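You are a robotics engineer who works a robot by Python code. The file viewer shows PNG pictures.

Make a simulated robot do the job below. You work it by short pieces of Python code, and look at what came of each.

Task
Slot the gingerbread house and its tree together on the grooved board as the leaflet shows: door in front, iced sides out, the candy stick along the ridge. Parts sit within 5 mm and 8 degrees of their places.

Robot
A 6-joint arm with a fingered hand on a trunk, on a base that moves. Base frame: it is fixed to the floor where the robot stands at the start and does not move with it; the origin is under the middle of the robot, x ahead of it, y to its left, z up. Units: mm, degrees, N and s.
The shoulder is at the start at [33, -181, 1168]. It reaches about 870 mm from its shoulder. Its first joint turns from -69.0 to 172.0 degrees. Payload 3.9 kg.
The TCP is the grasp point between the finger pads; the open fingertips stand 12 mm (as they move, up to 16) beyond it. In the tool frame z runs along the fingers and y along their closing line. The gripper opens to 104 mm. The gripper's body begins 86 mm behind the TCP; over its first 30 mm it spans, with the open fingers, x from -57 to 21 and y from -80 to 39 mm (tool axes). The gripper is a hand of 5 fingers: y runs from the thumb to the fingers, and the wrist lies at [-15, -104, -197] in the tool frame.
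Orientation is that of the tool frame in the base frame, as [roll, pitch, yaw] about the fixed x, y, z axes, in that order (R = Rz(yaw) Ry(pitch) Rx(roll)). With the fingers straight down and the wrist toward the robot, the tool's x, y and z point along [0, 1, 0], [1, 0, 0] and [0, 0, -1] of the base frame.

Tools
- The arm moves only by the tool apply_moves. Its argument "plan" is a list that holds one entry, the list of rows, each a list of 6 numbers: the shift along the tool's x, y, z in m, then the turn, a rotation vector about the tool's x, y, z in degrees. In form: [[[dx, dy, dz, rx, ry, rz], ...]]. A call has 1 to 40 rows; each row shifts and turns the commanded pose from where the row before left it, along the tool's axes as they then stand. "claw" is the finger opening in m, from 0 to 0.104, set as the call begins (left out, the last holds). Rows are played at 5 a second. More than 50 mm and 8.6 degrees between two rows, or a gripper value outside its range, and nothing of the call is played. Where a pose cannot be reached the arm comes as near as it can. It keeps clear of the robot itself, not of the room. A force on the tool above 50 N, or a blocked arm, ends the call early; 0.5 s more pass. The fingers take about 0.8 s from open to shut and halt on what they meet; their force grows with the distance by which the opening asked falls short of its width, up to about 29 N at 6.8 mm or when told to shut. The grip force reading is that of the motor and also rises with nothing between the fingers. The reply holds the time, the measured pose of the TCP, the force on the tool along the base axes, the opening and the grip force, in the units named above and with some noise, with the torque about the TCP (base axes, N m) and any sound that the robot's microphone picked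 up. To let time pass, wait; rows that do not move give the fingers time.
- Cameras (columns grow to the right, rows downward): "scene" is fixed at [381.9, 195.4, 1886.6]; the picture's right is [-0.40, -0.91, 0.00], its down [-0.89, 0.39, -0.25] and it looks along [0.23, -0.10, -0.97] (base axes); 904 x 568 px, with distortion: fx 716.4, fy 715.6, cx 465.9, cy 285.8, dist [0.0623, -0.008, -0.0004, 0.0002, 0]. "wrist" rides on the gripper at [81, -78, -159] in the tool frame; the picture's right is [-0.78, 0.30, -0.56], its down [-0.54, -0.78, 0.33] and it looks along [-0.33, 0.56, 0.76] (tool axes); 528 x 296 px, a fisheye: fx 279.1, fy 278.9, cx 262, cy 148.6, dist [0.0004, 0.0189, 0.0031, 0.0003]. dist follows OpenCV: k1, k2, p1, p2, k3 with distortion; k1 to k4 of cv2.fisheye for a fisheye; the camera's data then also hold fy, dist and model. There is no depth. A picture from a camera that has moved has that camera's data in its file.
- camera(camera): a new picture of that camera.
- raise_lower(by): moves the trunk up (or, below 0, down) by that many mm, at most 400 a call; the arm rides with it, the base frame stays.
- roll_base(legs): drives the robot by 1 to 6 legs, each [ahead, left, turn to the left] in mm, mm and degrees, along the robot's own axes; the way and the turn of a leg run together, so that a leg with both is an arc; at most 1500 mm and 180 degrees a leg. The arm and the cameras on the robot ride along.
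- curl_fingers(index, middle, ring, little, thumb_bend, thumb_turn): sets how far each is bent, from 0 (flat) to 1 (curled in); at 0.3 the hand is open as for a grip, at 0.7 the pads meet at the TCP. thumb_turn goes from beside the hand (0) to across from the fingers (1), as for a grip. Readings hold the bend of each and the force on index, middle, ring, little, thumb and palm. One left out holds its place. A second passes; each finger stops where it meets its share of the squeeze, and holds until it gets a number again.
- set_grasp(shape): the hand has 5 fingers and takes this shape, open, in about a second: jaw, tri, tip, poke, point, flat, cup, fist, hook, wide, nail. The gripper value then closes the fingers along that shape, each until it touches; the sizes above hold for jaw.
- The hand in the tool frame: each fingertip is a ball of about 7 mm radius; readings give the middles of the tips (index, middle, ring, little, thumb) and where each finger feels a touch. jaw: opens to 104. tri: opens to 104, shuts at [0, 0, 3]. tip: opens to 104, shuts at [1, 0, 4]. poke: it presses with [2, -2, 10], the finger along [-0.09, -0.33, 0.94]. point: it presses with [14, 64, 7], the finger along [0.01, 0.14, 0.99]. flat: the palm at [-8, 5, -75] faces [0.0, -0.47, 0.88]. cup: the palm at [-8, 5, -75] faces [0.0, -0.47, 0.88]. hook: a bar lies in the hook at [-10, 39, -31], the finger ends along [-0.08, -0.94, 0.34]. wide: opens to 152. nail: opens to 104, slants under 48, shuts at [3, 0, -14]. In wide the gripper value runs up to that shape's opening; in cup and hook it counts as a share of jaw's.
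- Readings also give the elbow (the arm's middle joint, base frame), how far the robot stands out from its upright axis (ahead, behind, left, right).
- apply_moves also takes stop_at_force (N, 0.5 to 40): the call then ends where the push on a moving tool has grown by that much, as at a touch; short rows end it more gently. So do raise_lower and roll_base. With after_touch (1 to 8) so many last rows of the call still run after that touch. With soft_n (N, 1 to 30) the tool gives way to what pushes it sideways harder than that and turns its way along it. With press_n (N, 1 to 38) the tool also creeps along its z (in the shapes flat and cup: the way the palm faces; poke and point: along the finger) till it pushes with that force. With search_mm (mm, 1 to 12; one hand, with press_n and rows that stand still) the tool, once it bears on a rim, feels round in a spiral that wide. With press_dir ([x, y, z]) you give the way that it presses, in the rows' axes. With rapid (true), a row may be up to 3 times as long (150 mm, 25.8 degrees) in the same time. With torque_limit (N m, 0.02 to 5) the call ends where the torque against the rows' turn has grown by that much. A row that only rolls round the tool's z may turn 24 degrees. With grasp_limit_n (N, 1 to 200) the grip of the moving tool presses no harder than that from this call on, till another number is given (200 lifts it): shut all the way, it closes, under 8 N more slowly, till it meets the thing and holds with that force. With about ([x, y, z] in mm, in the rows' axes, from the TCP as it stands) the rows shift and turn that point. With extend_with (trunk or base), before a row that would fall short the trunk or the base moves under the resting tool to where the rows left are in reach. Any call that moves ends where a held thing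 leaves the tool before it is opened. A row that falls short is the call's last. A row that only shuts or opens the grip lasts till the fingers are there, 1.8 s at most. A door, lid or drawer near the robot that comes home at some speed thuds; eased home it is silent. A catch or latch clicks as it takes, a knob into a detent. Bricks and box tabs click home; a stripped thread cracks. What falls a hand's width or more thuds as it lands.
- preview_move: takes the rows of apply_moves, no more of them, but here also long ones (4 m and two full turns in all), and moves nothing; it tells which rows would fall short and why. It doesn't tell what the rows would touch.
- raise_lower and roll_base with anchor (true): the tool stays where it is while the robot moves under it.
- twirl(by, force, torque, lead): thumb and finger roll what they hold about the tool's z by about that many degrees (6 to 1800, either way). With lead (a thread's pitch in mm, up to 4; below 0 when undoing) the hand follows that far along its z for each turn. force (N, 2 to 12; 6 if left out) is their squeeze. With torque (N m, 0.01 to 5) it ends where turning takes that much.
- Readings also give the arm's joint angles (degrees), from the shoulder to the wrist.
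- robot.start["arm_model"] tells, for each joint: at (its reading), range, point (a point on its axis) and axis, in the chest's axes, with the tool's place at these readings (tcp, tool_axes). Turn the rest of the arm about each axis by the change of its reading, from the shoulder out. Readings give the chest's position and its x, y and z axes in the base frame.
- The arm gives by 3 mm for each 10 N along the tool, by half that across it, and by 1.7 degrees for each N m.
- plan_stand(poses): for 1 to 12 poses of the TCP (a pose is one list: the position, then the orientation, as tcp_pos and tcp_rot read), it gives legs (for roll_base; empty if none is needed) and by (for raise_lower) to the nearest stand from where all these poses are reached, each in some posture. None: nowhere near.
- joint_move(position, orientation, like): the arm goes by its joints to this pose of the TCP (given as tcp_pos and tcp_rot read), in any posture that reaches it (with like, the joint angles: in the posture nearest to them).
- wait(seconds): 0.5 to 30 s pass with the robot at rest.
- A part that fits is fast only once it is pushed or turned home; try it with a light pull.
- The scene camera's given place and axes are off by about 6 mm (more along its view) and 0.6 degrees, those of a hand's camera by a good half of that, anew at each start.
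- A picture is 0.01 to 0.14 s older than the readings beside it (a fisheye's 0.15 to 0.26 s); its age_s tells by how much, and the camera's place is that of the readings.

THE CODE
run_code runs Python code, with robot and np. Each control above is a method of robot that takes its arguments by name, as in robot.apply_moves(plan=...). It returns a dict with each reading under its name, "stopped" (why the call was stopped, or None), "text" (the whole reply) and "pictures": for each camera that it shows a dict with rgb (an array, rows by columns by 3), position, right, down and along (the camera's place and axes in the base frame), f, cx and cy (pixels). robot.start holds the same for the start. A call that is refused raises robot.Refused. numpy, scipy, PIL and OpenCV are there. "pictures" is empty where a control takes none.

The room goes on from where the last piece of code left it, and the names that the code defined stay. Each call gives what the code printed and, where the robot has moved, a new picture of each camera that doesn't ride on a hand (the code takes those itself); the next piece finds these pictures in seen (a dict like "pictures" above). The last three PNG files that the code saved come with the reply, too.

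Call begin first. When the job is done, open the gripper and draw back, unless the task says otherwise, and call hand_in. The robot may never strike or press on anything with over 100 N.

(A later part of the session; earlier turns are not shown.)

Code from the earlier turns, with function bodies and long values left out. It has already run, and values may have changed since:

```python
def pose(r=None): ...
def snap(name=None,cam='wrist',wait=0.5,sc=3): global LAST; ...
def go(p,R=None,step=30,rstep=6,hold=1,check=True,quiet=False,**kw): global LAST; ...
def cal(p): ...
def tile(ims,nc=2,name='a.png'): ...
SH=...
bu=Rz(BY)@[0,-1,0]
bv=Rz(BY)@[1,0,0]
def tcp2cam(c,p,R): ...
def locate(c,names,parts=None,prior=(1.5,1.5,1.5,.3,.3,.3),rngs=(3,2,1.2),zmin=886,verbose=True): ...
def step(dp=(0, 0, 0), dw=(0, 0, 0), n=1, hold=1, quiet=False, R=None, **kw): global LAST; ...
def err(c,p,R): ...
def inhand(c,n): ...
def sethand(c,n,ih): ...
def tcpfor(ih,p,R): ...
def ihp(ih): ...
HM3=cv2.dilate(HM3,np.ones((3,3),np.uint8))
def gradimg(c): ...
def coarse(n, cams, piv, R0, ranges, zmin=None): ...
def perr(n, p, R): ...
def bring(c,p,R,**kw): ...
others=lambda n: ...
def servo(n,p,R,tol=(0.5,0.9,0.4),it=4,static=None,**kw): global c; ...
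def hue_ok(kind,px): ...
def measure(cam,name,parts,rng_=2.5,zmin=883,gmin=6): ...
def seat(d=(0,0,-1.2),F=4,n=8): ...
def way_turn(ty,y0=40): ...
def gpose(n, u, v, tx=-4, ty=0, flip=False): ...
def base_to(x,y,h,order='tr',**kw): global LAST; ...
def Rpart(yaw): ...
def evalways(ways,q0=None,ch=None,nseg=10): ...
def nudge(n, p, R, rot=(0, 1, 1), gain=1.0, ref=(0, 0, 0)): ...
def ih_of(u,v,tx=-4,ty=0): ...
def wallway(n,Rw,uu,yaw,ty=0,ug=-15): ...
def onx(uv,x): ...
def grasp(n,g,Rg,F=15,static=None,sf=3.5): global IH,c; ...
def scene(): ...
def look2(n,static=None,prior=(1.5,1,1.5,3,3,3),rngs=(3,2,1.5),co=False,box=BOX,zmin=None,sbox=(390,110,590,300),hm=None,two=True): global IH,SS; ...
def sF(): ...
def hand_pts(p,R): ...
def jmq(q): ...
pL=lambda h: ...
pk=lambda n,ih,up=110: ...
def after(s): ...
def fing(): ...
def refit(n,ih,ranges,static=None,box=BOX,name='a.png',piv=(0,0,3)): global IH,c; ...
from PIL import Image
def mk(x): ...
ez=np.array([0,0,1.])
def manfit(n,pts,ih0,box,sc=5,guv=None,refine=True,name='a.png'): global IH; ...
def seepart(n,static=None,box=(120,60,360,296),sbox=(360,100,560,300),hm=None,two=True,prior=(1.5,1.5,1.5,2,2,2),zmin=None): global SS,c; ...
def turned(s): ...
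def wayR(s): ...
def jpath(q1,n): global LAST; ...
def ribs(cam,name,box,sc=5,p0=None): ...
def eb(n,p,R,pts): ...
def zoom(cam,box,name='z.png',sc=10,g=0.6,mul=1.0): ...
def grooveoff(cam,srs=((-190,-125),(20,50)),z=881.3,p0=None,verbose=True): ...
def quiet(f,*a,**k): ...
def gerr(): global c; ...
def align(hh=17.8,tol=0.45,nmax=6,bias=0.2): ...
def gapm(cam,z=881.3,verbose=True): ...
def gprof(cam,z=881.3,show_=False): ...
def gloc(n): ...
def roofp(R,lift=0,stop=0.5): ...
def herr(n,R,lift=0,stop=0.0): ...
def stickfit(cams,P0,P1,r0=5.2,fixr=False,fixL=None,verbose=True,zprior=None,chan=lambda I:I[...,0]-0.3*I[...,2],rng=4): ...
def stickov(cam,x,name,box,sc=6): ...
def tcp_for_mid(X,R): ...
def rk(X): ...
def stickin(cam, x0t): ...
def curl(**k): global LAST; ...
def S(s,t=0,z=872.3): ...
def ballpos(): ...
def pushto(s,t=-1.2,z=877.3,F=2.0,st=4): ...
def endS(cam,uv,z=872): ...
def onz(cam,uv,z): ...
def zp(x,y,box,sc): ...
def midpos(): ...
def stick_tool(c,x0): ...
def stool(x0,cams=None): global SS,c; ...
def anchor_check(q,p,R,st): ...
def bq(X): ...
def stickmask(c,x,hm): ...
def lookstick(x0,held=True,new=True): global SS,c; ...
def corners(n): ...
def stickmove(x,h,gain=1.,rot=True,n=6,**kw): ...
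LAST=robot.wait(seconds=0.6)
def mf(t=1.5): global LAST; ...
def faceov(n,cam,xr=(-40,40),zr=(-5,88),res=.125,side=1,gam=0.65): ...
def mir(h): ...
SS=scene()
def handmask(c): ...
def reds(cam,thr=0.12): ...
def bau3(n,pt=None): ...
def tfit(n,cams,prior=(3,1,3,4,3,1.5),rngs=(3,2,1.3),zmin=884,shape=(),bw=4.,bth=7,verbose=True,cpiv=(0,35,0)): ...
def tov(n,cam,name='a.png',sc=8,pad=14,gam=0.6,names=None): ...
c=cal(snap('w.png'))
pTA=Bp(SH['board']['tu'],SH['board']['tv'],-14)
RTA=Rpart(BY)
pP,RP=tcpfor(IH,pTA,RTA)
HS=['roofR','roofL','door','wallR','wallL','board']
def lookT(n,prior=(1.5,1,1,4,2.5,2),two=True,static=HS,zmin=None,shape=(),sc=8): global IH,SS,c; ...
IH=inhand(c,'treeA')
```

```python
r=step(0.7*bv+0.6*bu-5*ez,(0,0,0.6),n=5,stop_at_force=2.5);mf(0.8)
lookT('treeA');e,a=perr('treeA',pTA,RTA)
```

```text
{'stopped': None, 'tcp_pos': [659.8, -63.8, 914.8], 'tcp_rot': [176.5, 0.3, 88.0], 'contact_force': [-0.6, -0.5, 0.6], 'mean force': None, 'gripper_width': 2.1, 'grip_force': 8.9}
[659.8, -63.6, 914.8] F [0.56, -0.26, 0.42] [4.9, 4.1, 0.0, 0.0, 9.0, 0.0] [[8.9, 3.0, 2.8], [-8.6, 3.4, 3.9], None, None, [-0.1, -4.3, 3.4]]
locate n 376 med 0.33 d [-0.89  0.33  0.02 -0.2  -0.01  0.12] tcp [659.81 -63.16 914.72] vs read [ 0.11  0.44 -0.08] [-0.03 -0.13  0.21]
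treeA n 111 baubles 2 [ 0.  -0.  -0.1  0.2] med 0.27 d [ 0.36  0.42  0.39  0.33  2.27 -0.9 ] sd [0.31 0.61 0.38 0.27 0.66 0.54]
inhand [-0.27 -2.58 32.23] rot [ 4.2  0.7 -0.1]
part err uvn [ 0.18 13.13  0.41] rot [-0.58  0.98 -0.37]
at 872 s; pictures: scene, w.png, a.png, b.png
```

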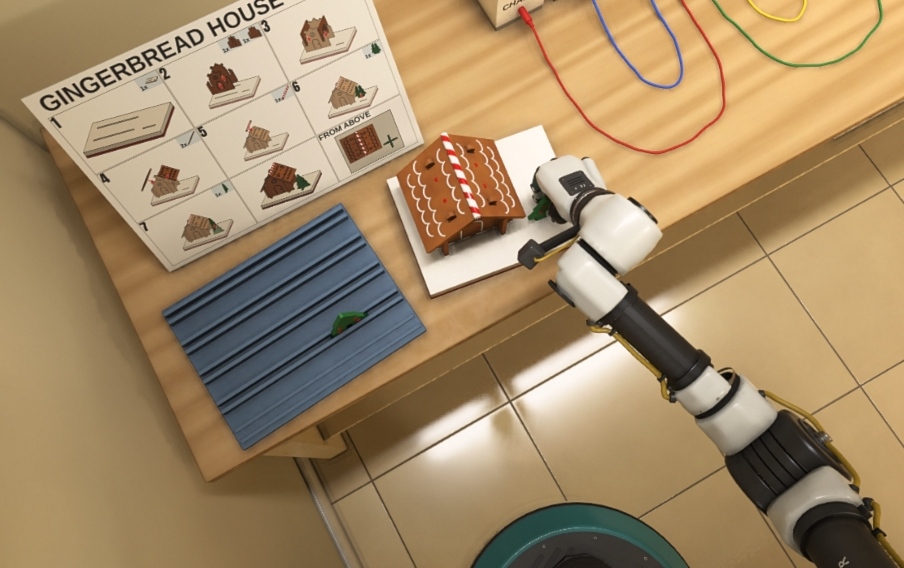

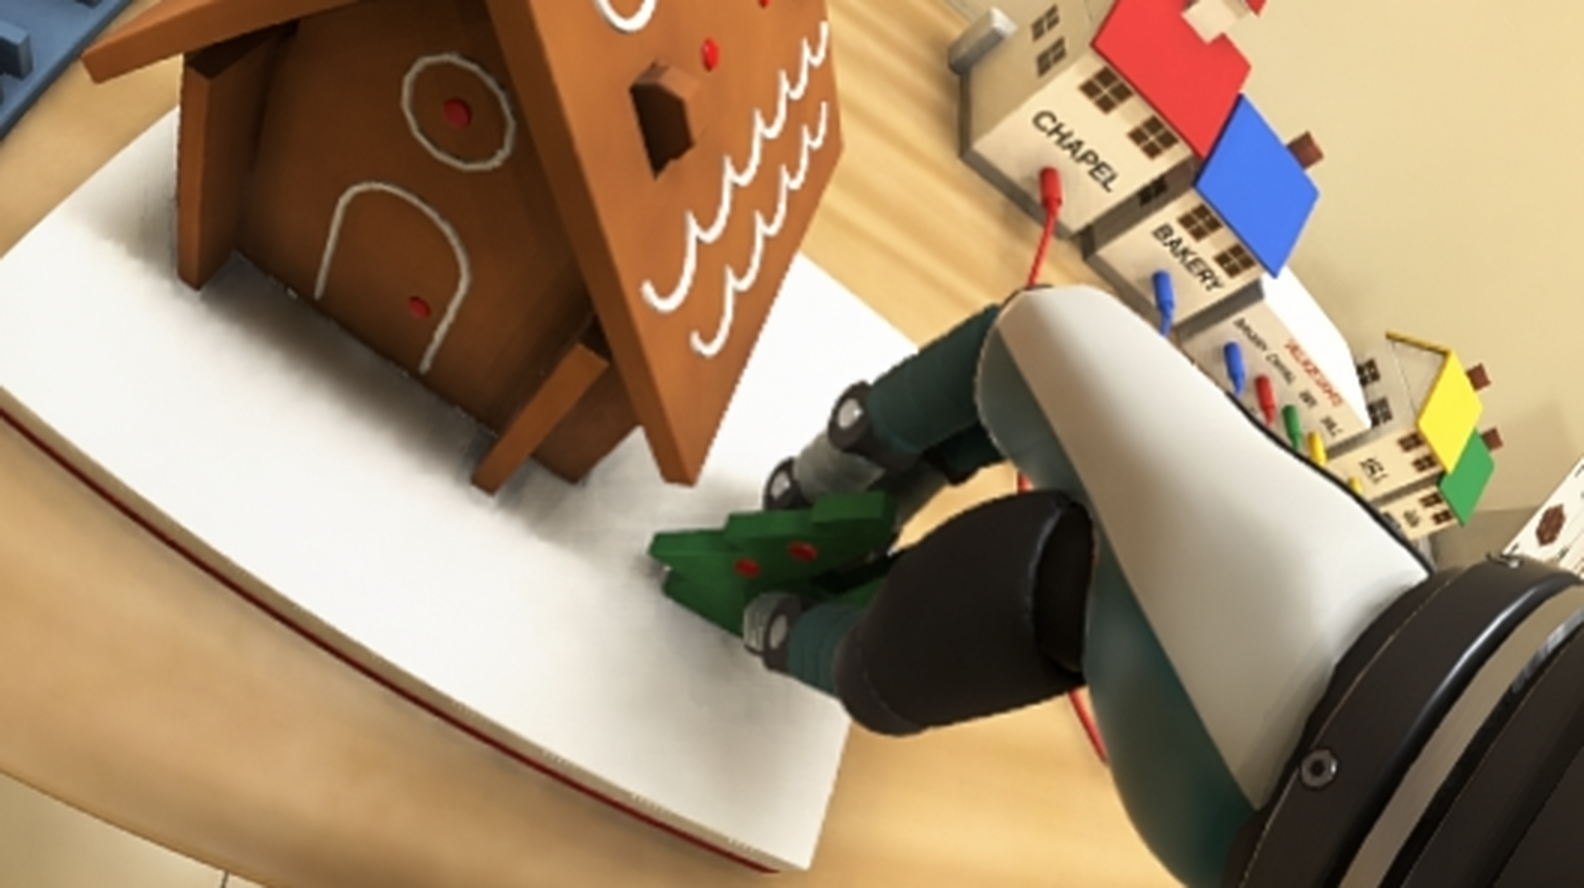

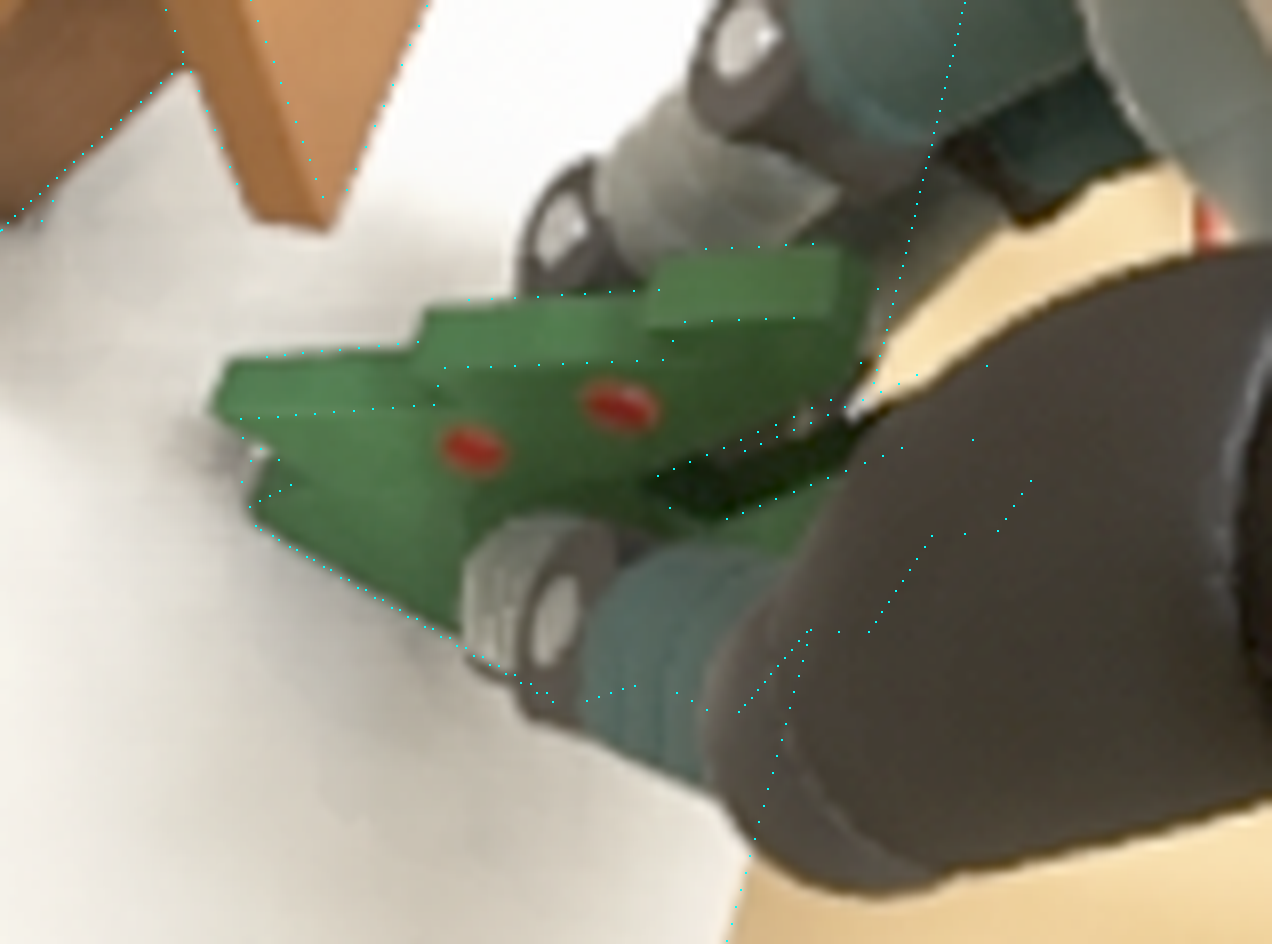

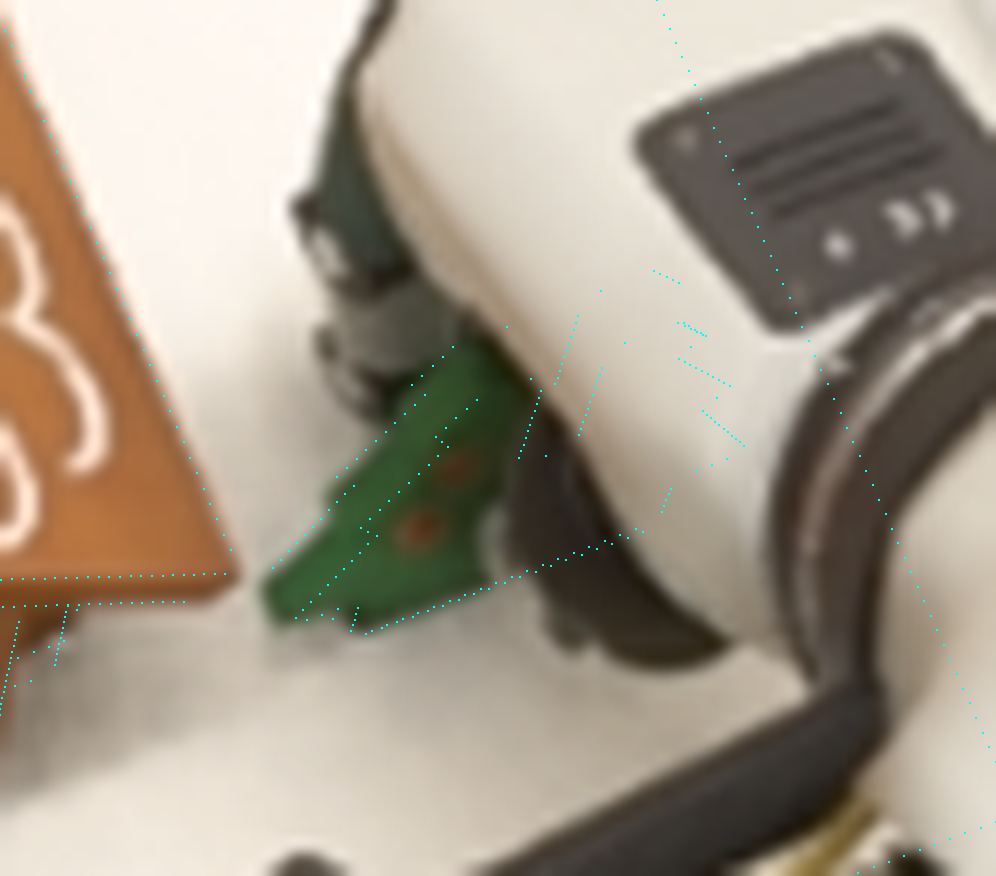

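```python
z0=pose()[0][2]
for i in range(12):
    step(-1.5*ez+(0.3*bv if i==0 else 0),n=2,hold=1,quiet=True,stop_at_force=5);f=mf(0.6)
    if f[2]>2.5 or np.linalg.norm(f[:2])>3: break
lookT('treeA',zmin=884.5);e,a=perr('treeA',pTA,RTA)
```

```text
[659.3, -63.8, 913.8] F [1.01, -0.5, 2.82] [5.3, 4.7, 0.0, 0.1, 9.3, 0.0] [[9.1, 3.3, 3.1], [-8.9, 3.5, 4.7], None, None, [0.4, -3.6, 2.9]]
locate n 373 med 0.36 d [-0.82 -0.26 -0.   -0.28  0.04  0.17] tcp [659.64 -62.92 913.92] vs read [0.34 0.78 0.12] [ 0.   -0.16  0.35]
treeA n 96 baubles 2 [ 0.   0.1 -0.1  0.1] med 0.37 d [-0.05  0.52  0.08  1.04  0.49 -0.44] sd [0.34 0.65 0.39 0.54 0.7  0.72]
inhand [ 0.05 -1.99 31.75] rot [ 3.16  1.16 -0.56]
part err uvn [-0.39 12.86 -0.04] rot [ 0.59  1.51 -0.86]
at 874 s; pictures: scene, w.png, a.png, b.png
```

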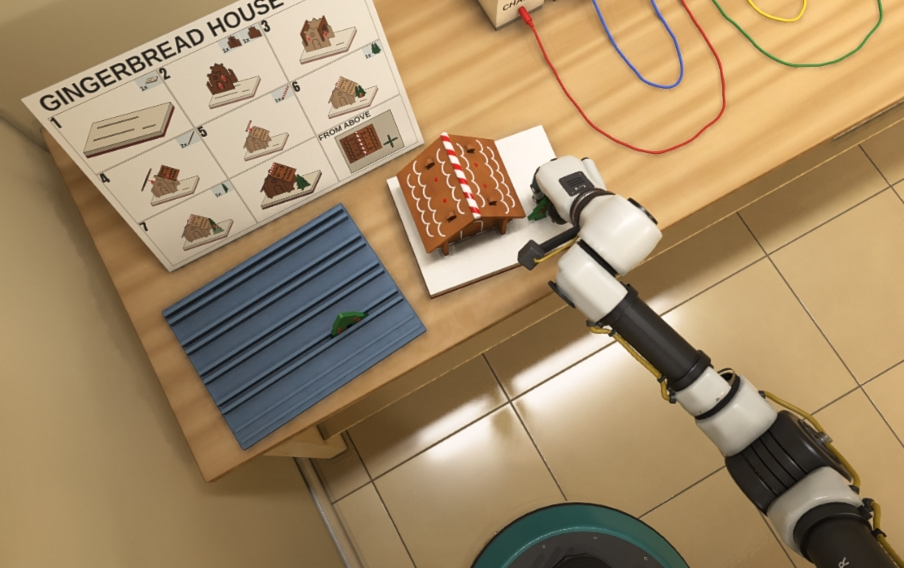

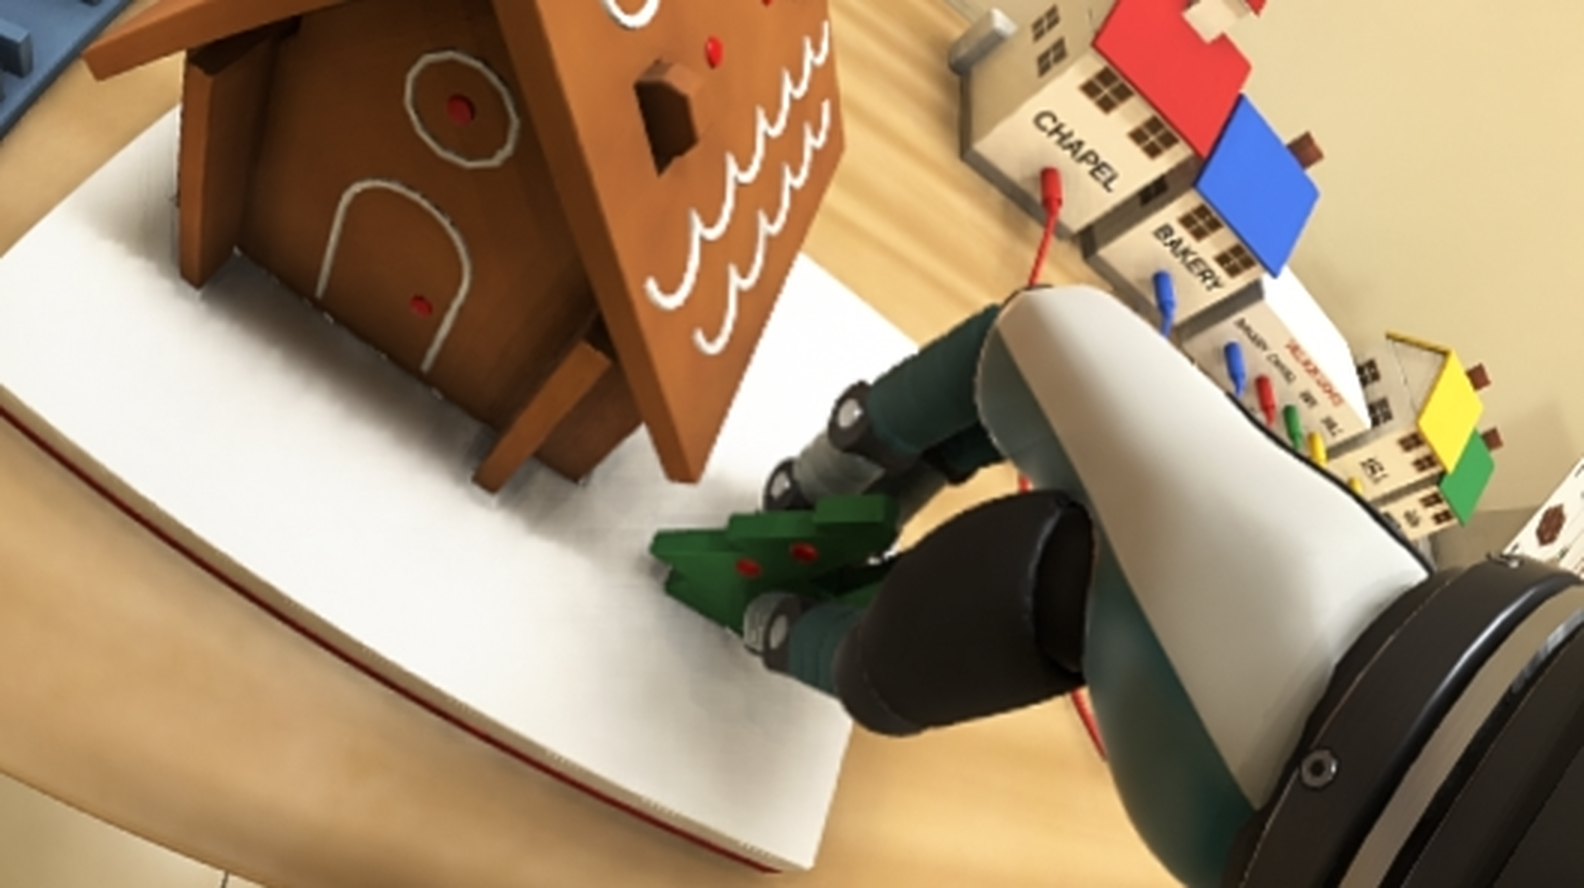

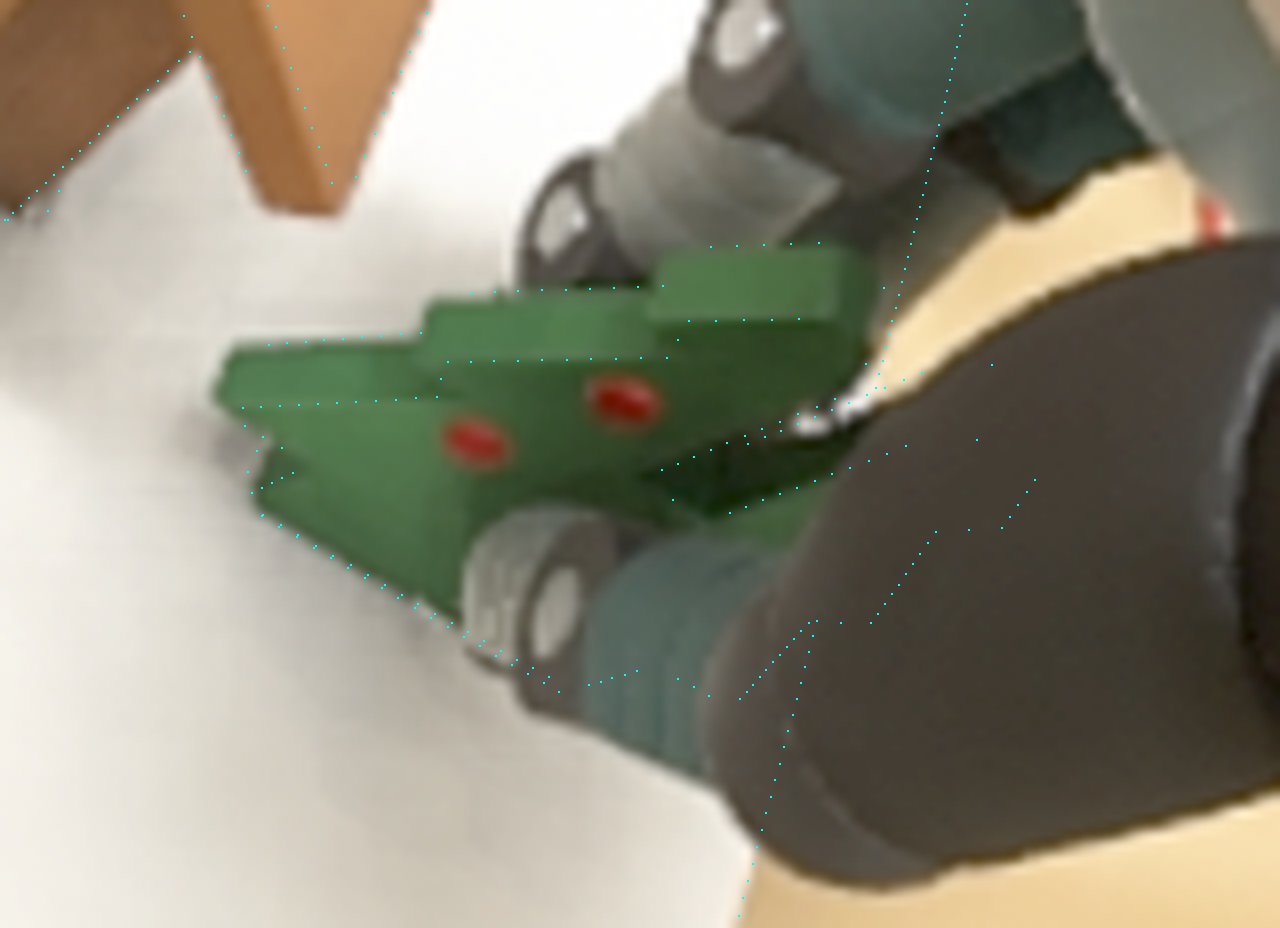

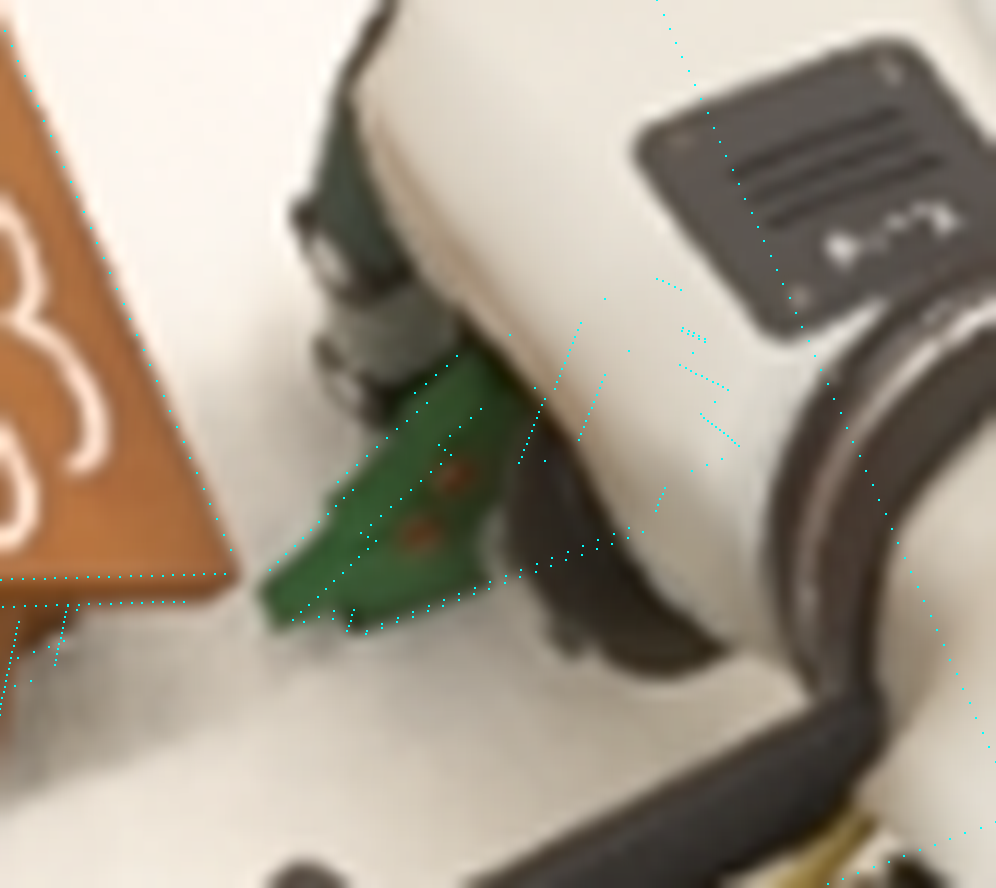

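```python
def mom(k=6):
    global LAST
    M=[];F=[]
    for i in range(k):
        LAST=robot.wait(seconds=0.5);M.append(LAST['moment']);F.append(LAST['mean force'])
    M=np.mean(M,0);F=np.mean(F,0);print('F',F,'M(Nmm)',M*1000);return F,M
F1,M1=mom()
zoom(c,(205,170,265,220),'z1.png',sc=20,g=0.9)
step(2.5*ez,n=1,hold=2,quiet=True);F0,M0=mom()
print('dF',F1-F0,'dM',(M1-M0)*1000)
lookT('treeA');e,a=perr('treeA',pTA,RTA)
zoom(c,(205,170,265,220),'z2.png',sc=20,g=0.9)
tile([np.array(Image.open('z1.png'))[::1,::1],np.array(Image.open('z2.png'))],2,'z.png')
```

```text
F [ 0.6  -0.22  3.  ] M(Nmm) [  5.   -10.     3.33]
F [ 0.11  0.05 -0.22] M(Nmm) [  3.33 -21.67  15.  ]
dF [ 0.49 -0.27  3.22] dM [  1.67  11.67 -11.67]
locate n 382 med 0.35 d [-1.11  0.24  0.21 -0.27  0.06  0.2 ] tcp [659.21 -62.74 914.92] vs read [-0.29  1.76  0.12] [-0.02 -0.16  0.29]
treeA n 110 baubles 2 [ 0.1  0.1 -0.1  0.2] med 0.24 d [-0.42  0.02  0.38  0.13 -0.43  0.63] sd [0.31 0.59 0.34 0.25 0.59 0.52]
inhand [ 0.09 -2.29 31.71] rot [ 3.03  0.53 -0.15]
part err uvn [-0.57 13.87  0.76] rot [ 0.63  1.11 -0.22]
at 881 s; pictures: scene, a.png, b.png, z2.png
```

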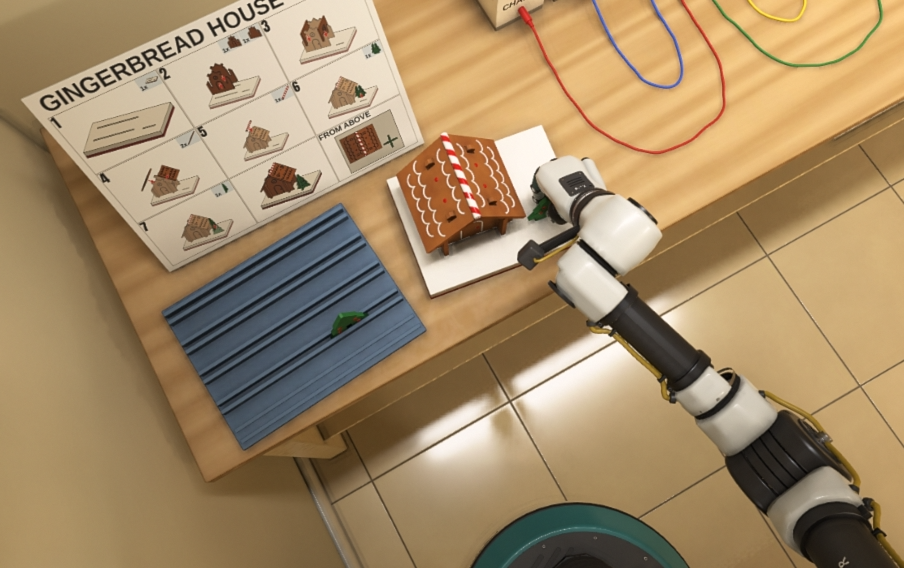

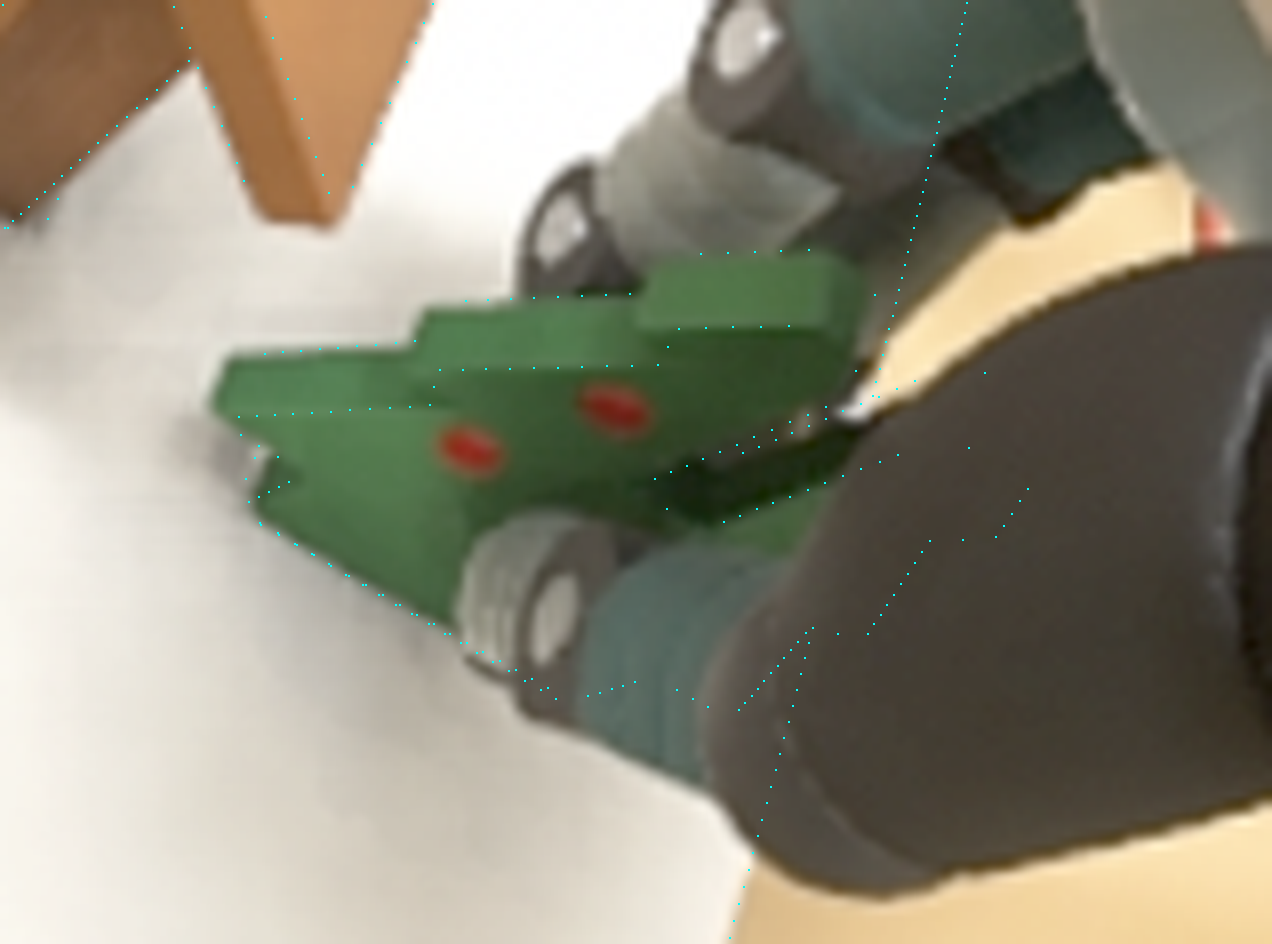

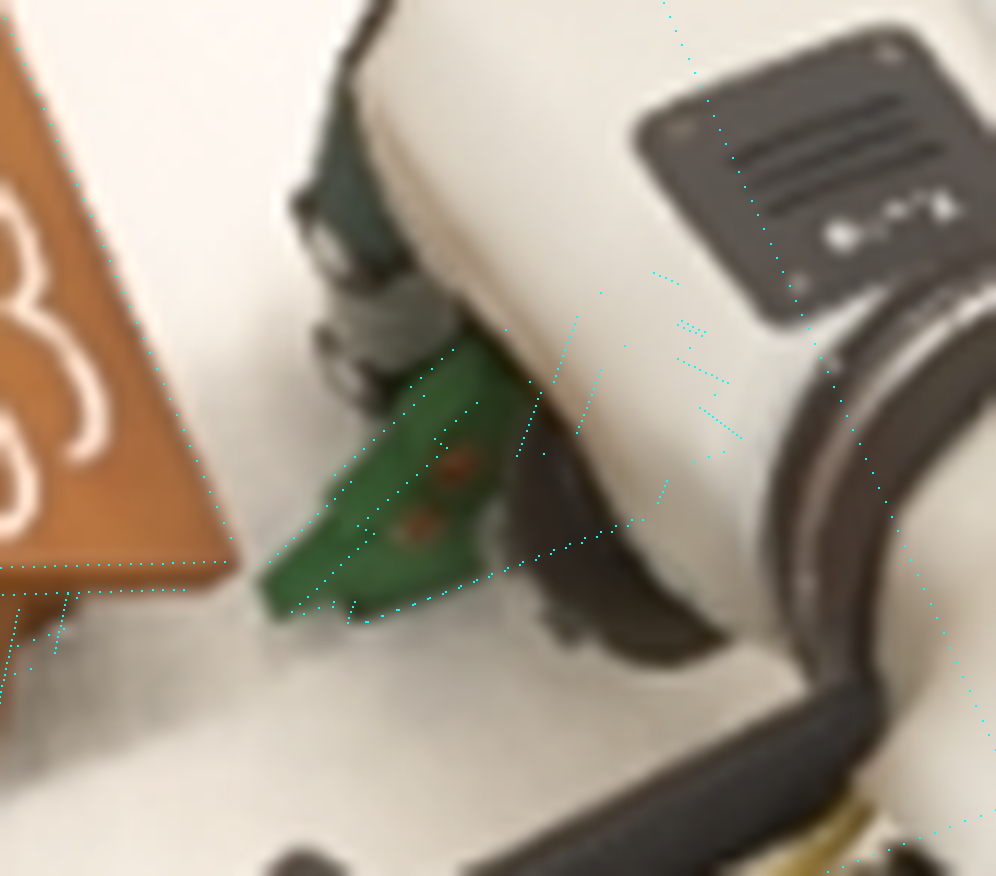

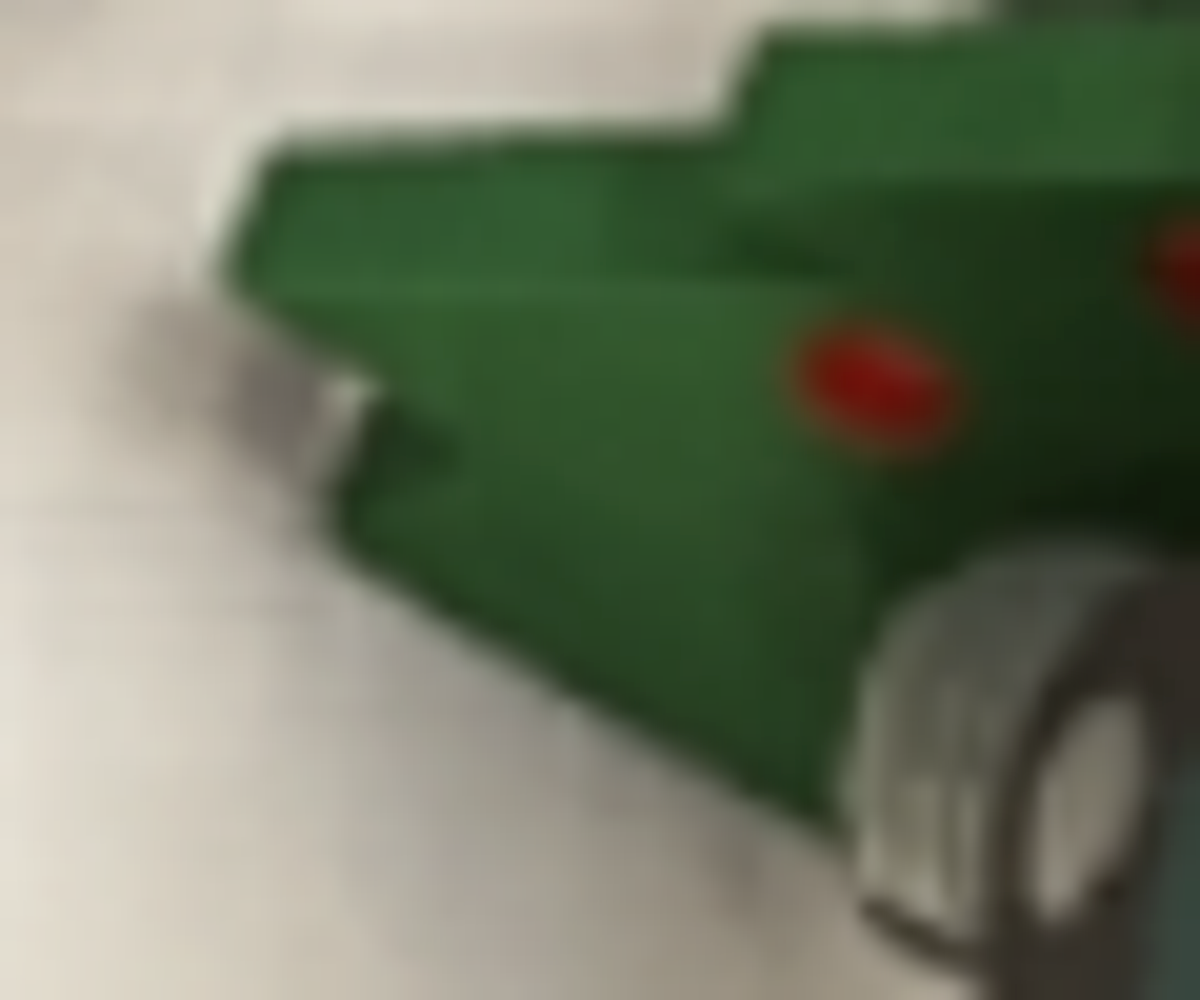

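```python
step(1.4*bv+0.5*bu+0.5*ez,(0,0,-0.5),n=1,hold=2,quiet=True)
lookT('treeA');e,a=perr('treeA',pTA,RTA)
zoom(c,(205,170,265,220),'z2.png',sc=20,g=0.9)
for i in range(12):
    step(-1.5*ez,n=2,hold=1,quiet=True,stop_at_force=5);f=mf(0.6)
    if f[2]>2.5 or np.linalg.norm(f[:2])>3: break
lookT('treeA',zmin=884.5);e,a=perr('treeA',pTA,RTA)
```

```text
locate n 375 med 0.34 d [ 0.34  0.29  0.04 -0.21  0.05  0.18] tcp [660.56 -63.34 914.37] vs read [ 0.56 -0.04 -0.13] [-0.04 -0.09  0.21]
treeA n 110 baubles 2 [ 0.1  0.1 -0.1  0.2] med 0.26 d [ 0.05 -0.15 -0.08 -0.69  0.37 -0.09] sd [0.32 0.61 0.35 0.27 0.62 0.57]
inhand [ 0.09 -2.64 31.84] rot [ 3.72  0.62 -0.52]
part err uvn [-0.08 13.18 -0.18] rot [-0.23  0.91 -0.37]
[662.2, -65.0, 913.9] F [-0.07, 0.32, -0.29] [5.1, 4.0, 0.0, 0.0, 9.1, 0.0] [[8.5, 3.3, 4.3], [-8.8, 3.1, 4.2], None, None, [0.4, -4.0, 4.4]]
[661.3, -65.1, 911.7] F [-0.3, 0.39, 0.38] [5.2, 3.9, 0.1, 0.0, 9.2, 0.1] [[9.3, 3.3, 3.8], [-9.0, 3.2, 3.5], None, None, [0.1, -3.4, 4.0]]
[660.8, -64.9, 910.2] F [0.2, 0.25, 0.07] [5.0, 4.5, 0.1, 0.1, 9.5, 0.1] [[7.7, 3.3, 2.8], [-8.8, 3.2, 4.3], None, None, [-0.9, -4.0, 3.2]]
[660.5, -64.7, 908.2] F [-0.09, -0.15, -0.25] [4.9, 4.4, 0.1, 0.1, 9.6, 0.0] [[8.1, 3.2, 3.3], [-9.3, 2.8, 3.8], None, None, [0.6, -3.8, 3.7]]
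[661.5, -66.1, 907.0] F [-0.23, 0.15, -0.39] [4.9, 4.3, 0.0, 0.0, 9.6, 0.1] [[8.2, 3.3, 3.3], [-8.9, 3.4, 4.9], None, None, [-0.1, -3.1, 4.3]]
[660.2, -65.2, 907.1] F [-0.46, 0.2, 0.04] [4.1, 4.7, 0.0, 0.0, 9.5, 0.0] [[8.8, 2.8, 3.4], [-8.9, 3.2, 3.6], None, None, [0.5, -3.5, 3.4]]
[661.1, -63.9, 906.0] F [-1.21, -0.06, 0.17] [3.9, 4.7, 0.0, 0.0, 9.8, 0.0] [[7.9, 3.4, 2.4], [-8.1, 2.3, 2.9], None, None, [-0.4, -3.4, 3.6]]
[661.8, -64.2, 903.8] F [-1.2, 0.29, 0.16] [4.0, 4.6, 0.0, 0.0, 10.0, 0.0] [[8.8, 2.7, 3.1], [-9.5, 3.3, 3.0], None, None, [-0.7, -3.9, 3.7]]
[661.8, -65.3, 902.1] F [-1.46, 0.14, 0.57] [4.0, 4.5, 0.0, 0.0, 9.9, 0.1] [[8.2, 2.9, 3.1], [-9.1, 3.1, 3.4], None, None, [0.3, -3.8, 4.4]]
[662.0, -64.8, 901.6] F [-1.4, -0.6, 1.11] [4.0, 4.4, 0.0, 0.0, 10.1, 0.0] [[7.6, 2.5, 3.6], [-9.4, 3.6, 3.8], None, None, [-1.4, -4.1, 4.4]]
[662.3, -65.3, 901.7] F [-1.43, -0.53, 3.0] [4.2, 4.5, 0.1, 0.1, 10.5, 0.0] [[7.6, 3.3, 3.5], [-8.1, 3.5, 3.6], None, None, [-0.6, -3.5, 3.4]]
locate n 359 med 0.28 d [-1.58 -0.84 -2.26 -0.07 -0.1   0.15] tcp [661.74 -63.07 903.19] vs read [-0.56  2.23  1.49] [-0.19 -0.04  0.09]
treeA n 97 baubles 2 [ 0.1  0.3 -0.1  0.2] med 0.29 d [ 0.29  0.84 -0.42 -3.   -1.77  1.72] sd [0.33 0.68 0.4  0.56 0.77 0.65]
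inhand [-1.25 -3.99 30.86] rot [ 6.72 -1.17  1.18]
part err uvn [ 1.01  2.89 -0.03] rot [-3.06 -0.98  1.53]
at 899 s; pictures: scene, w.png, a.png, b.png
```

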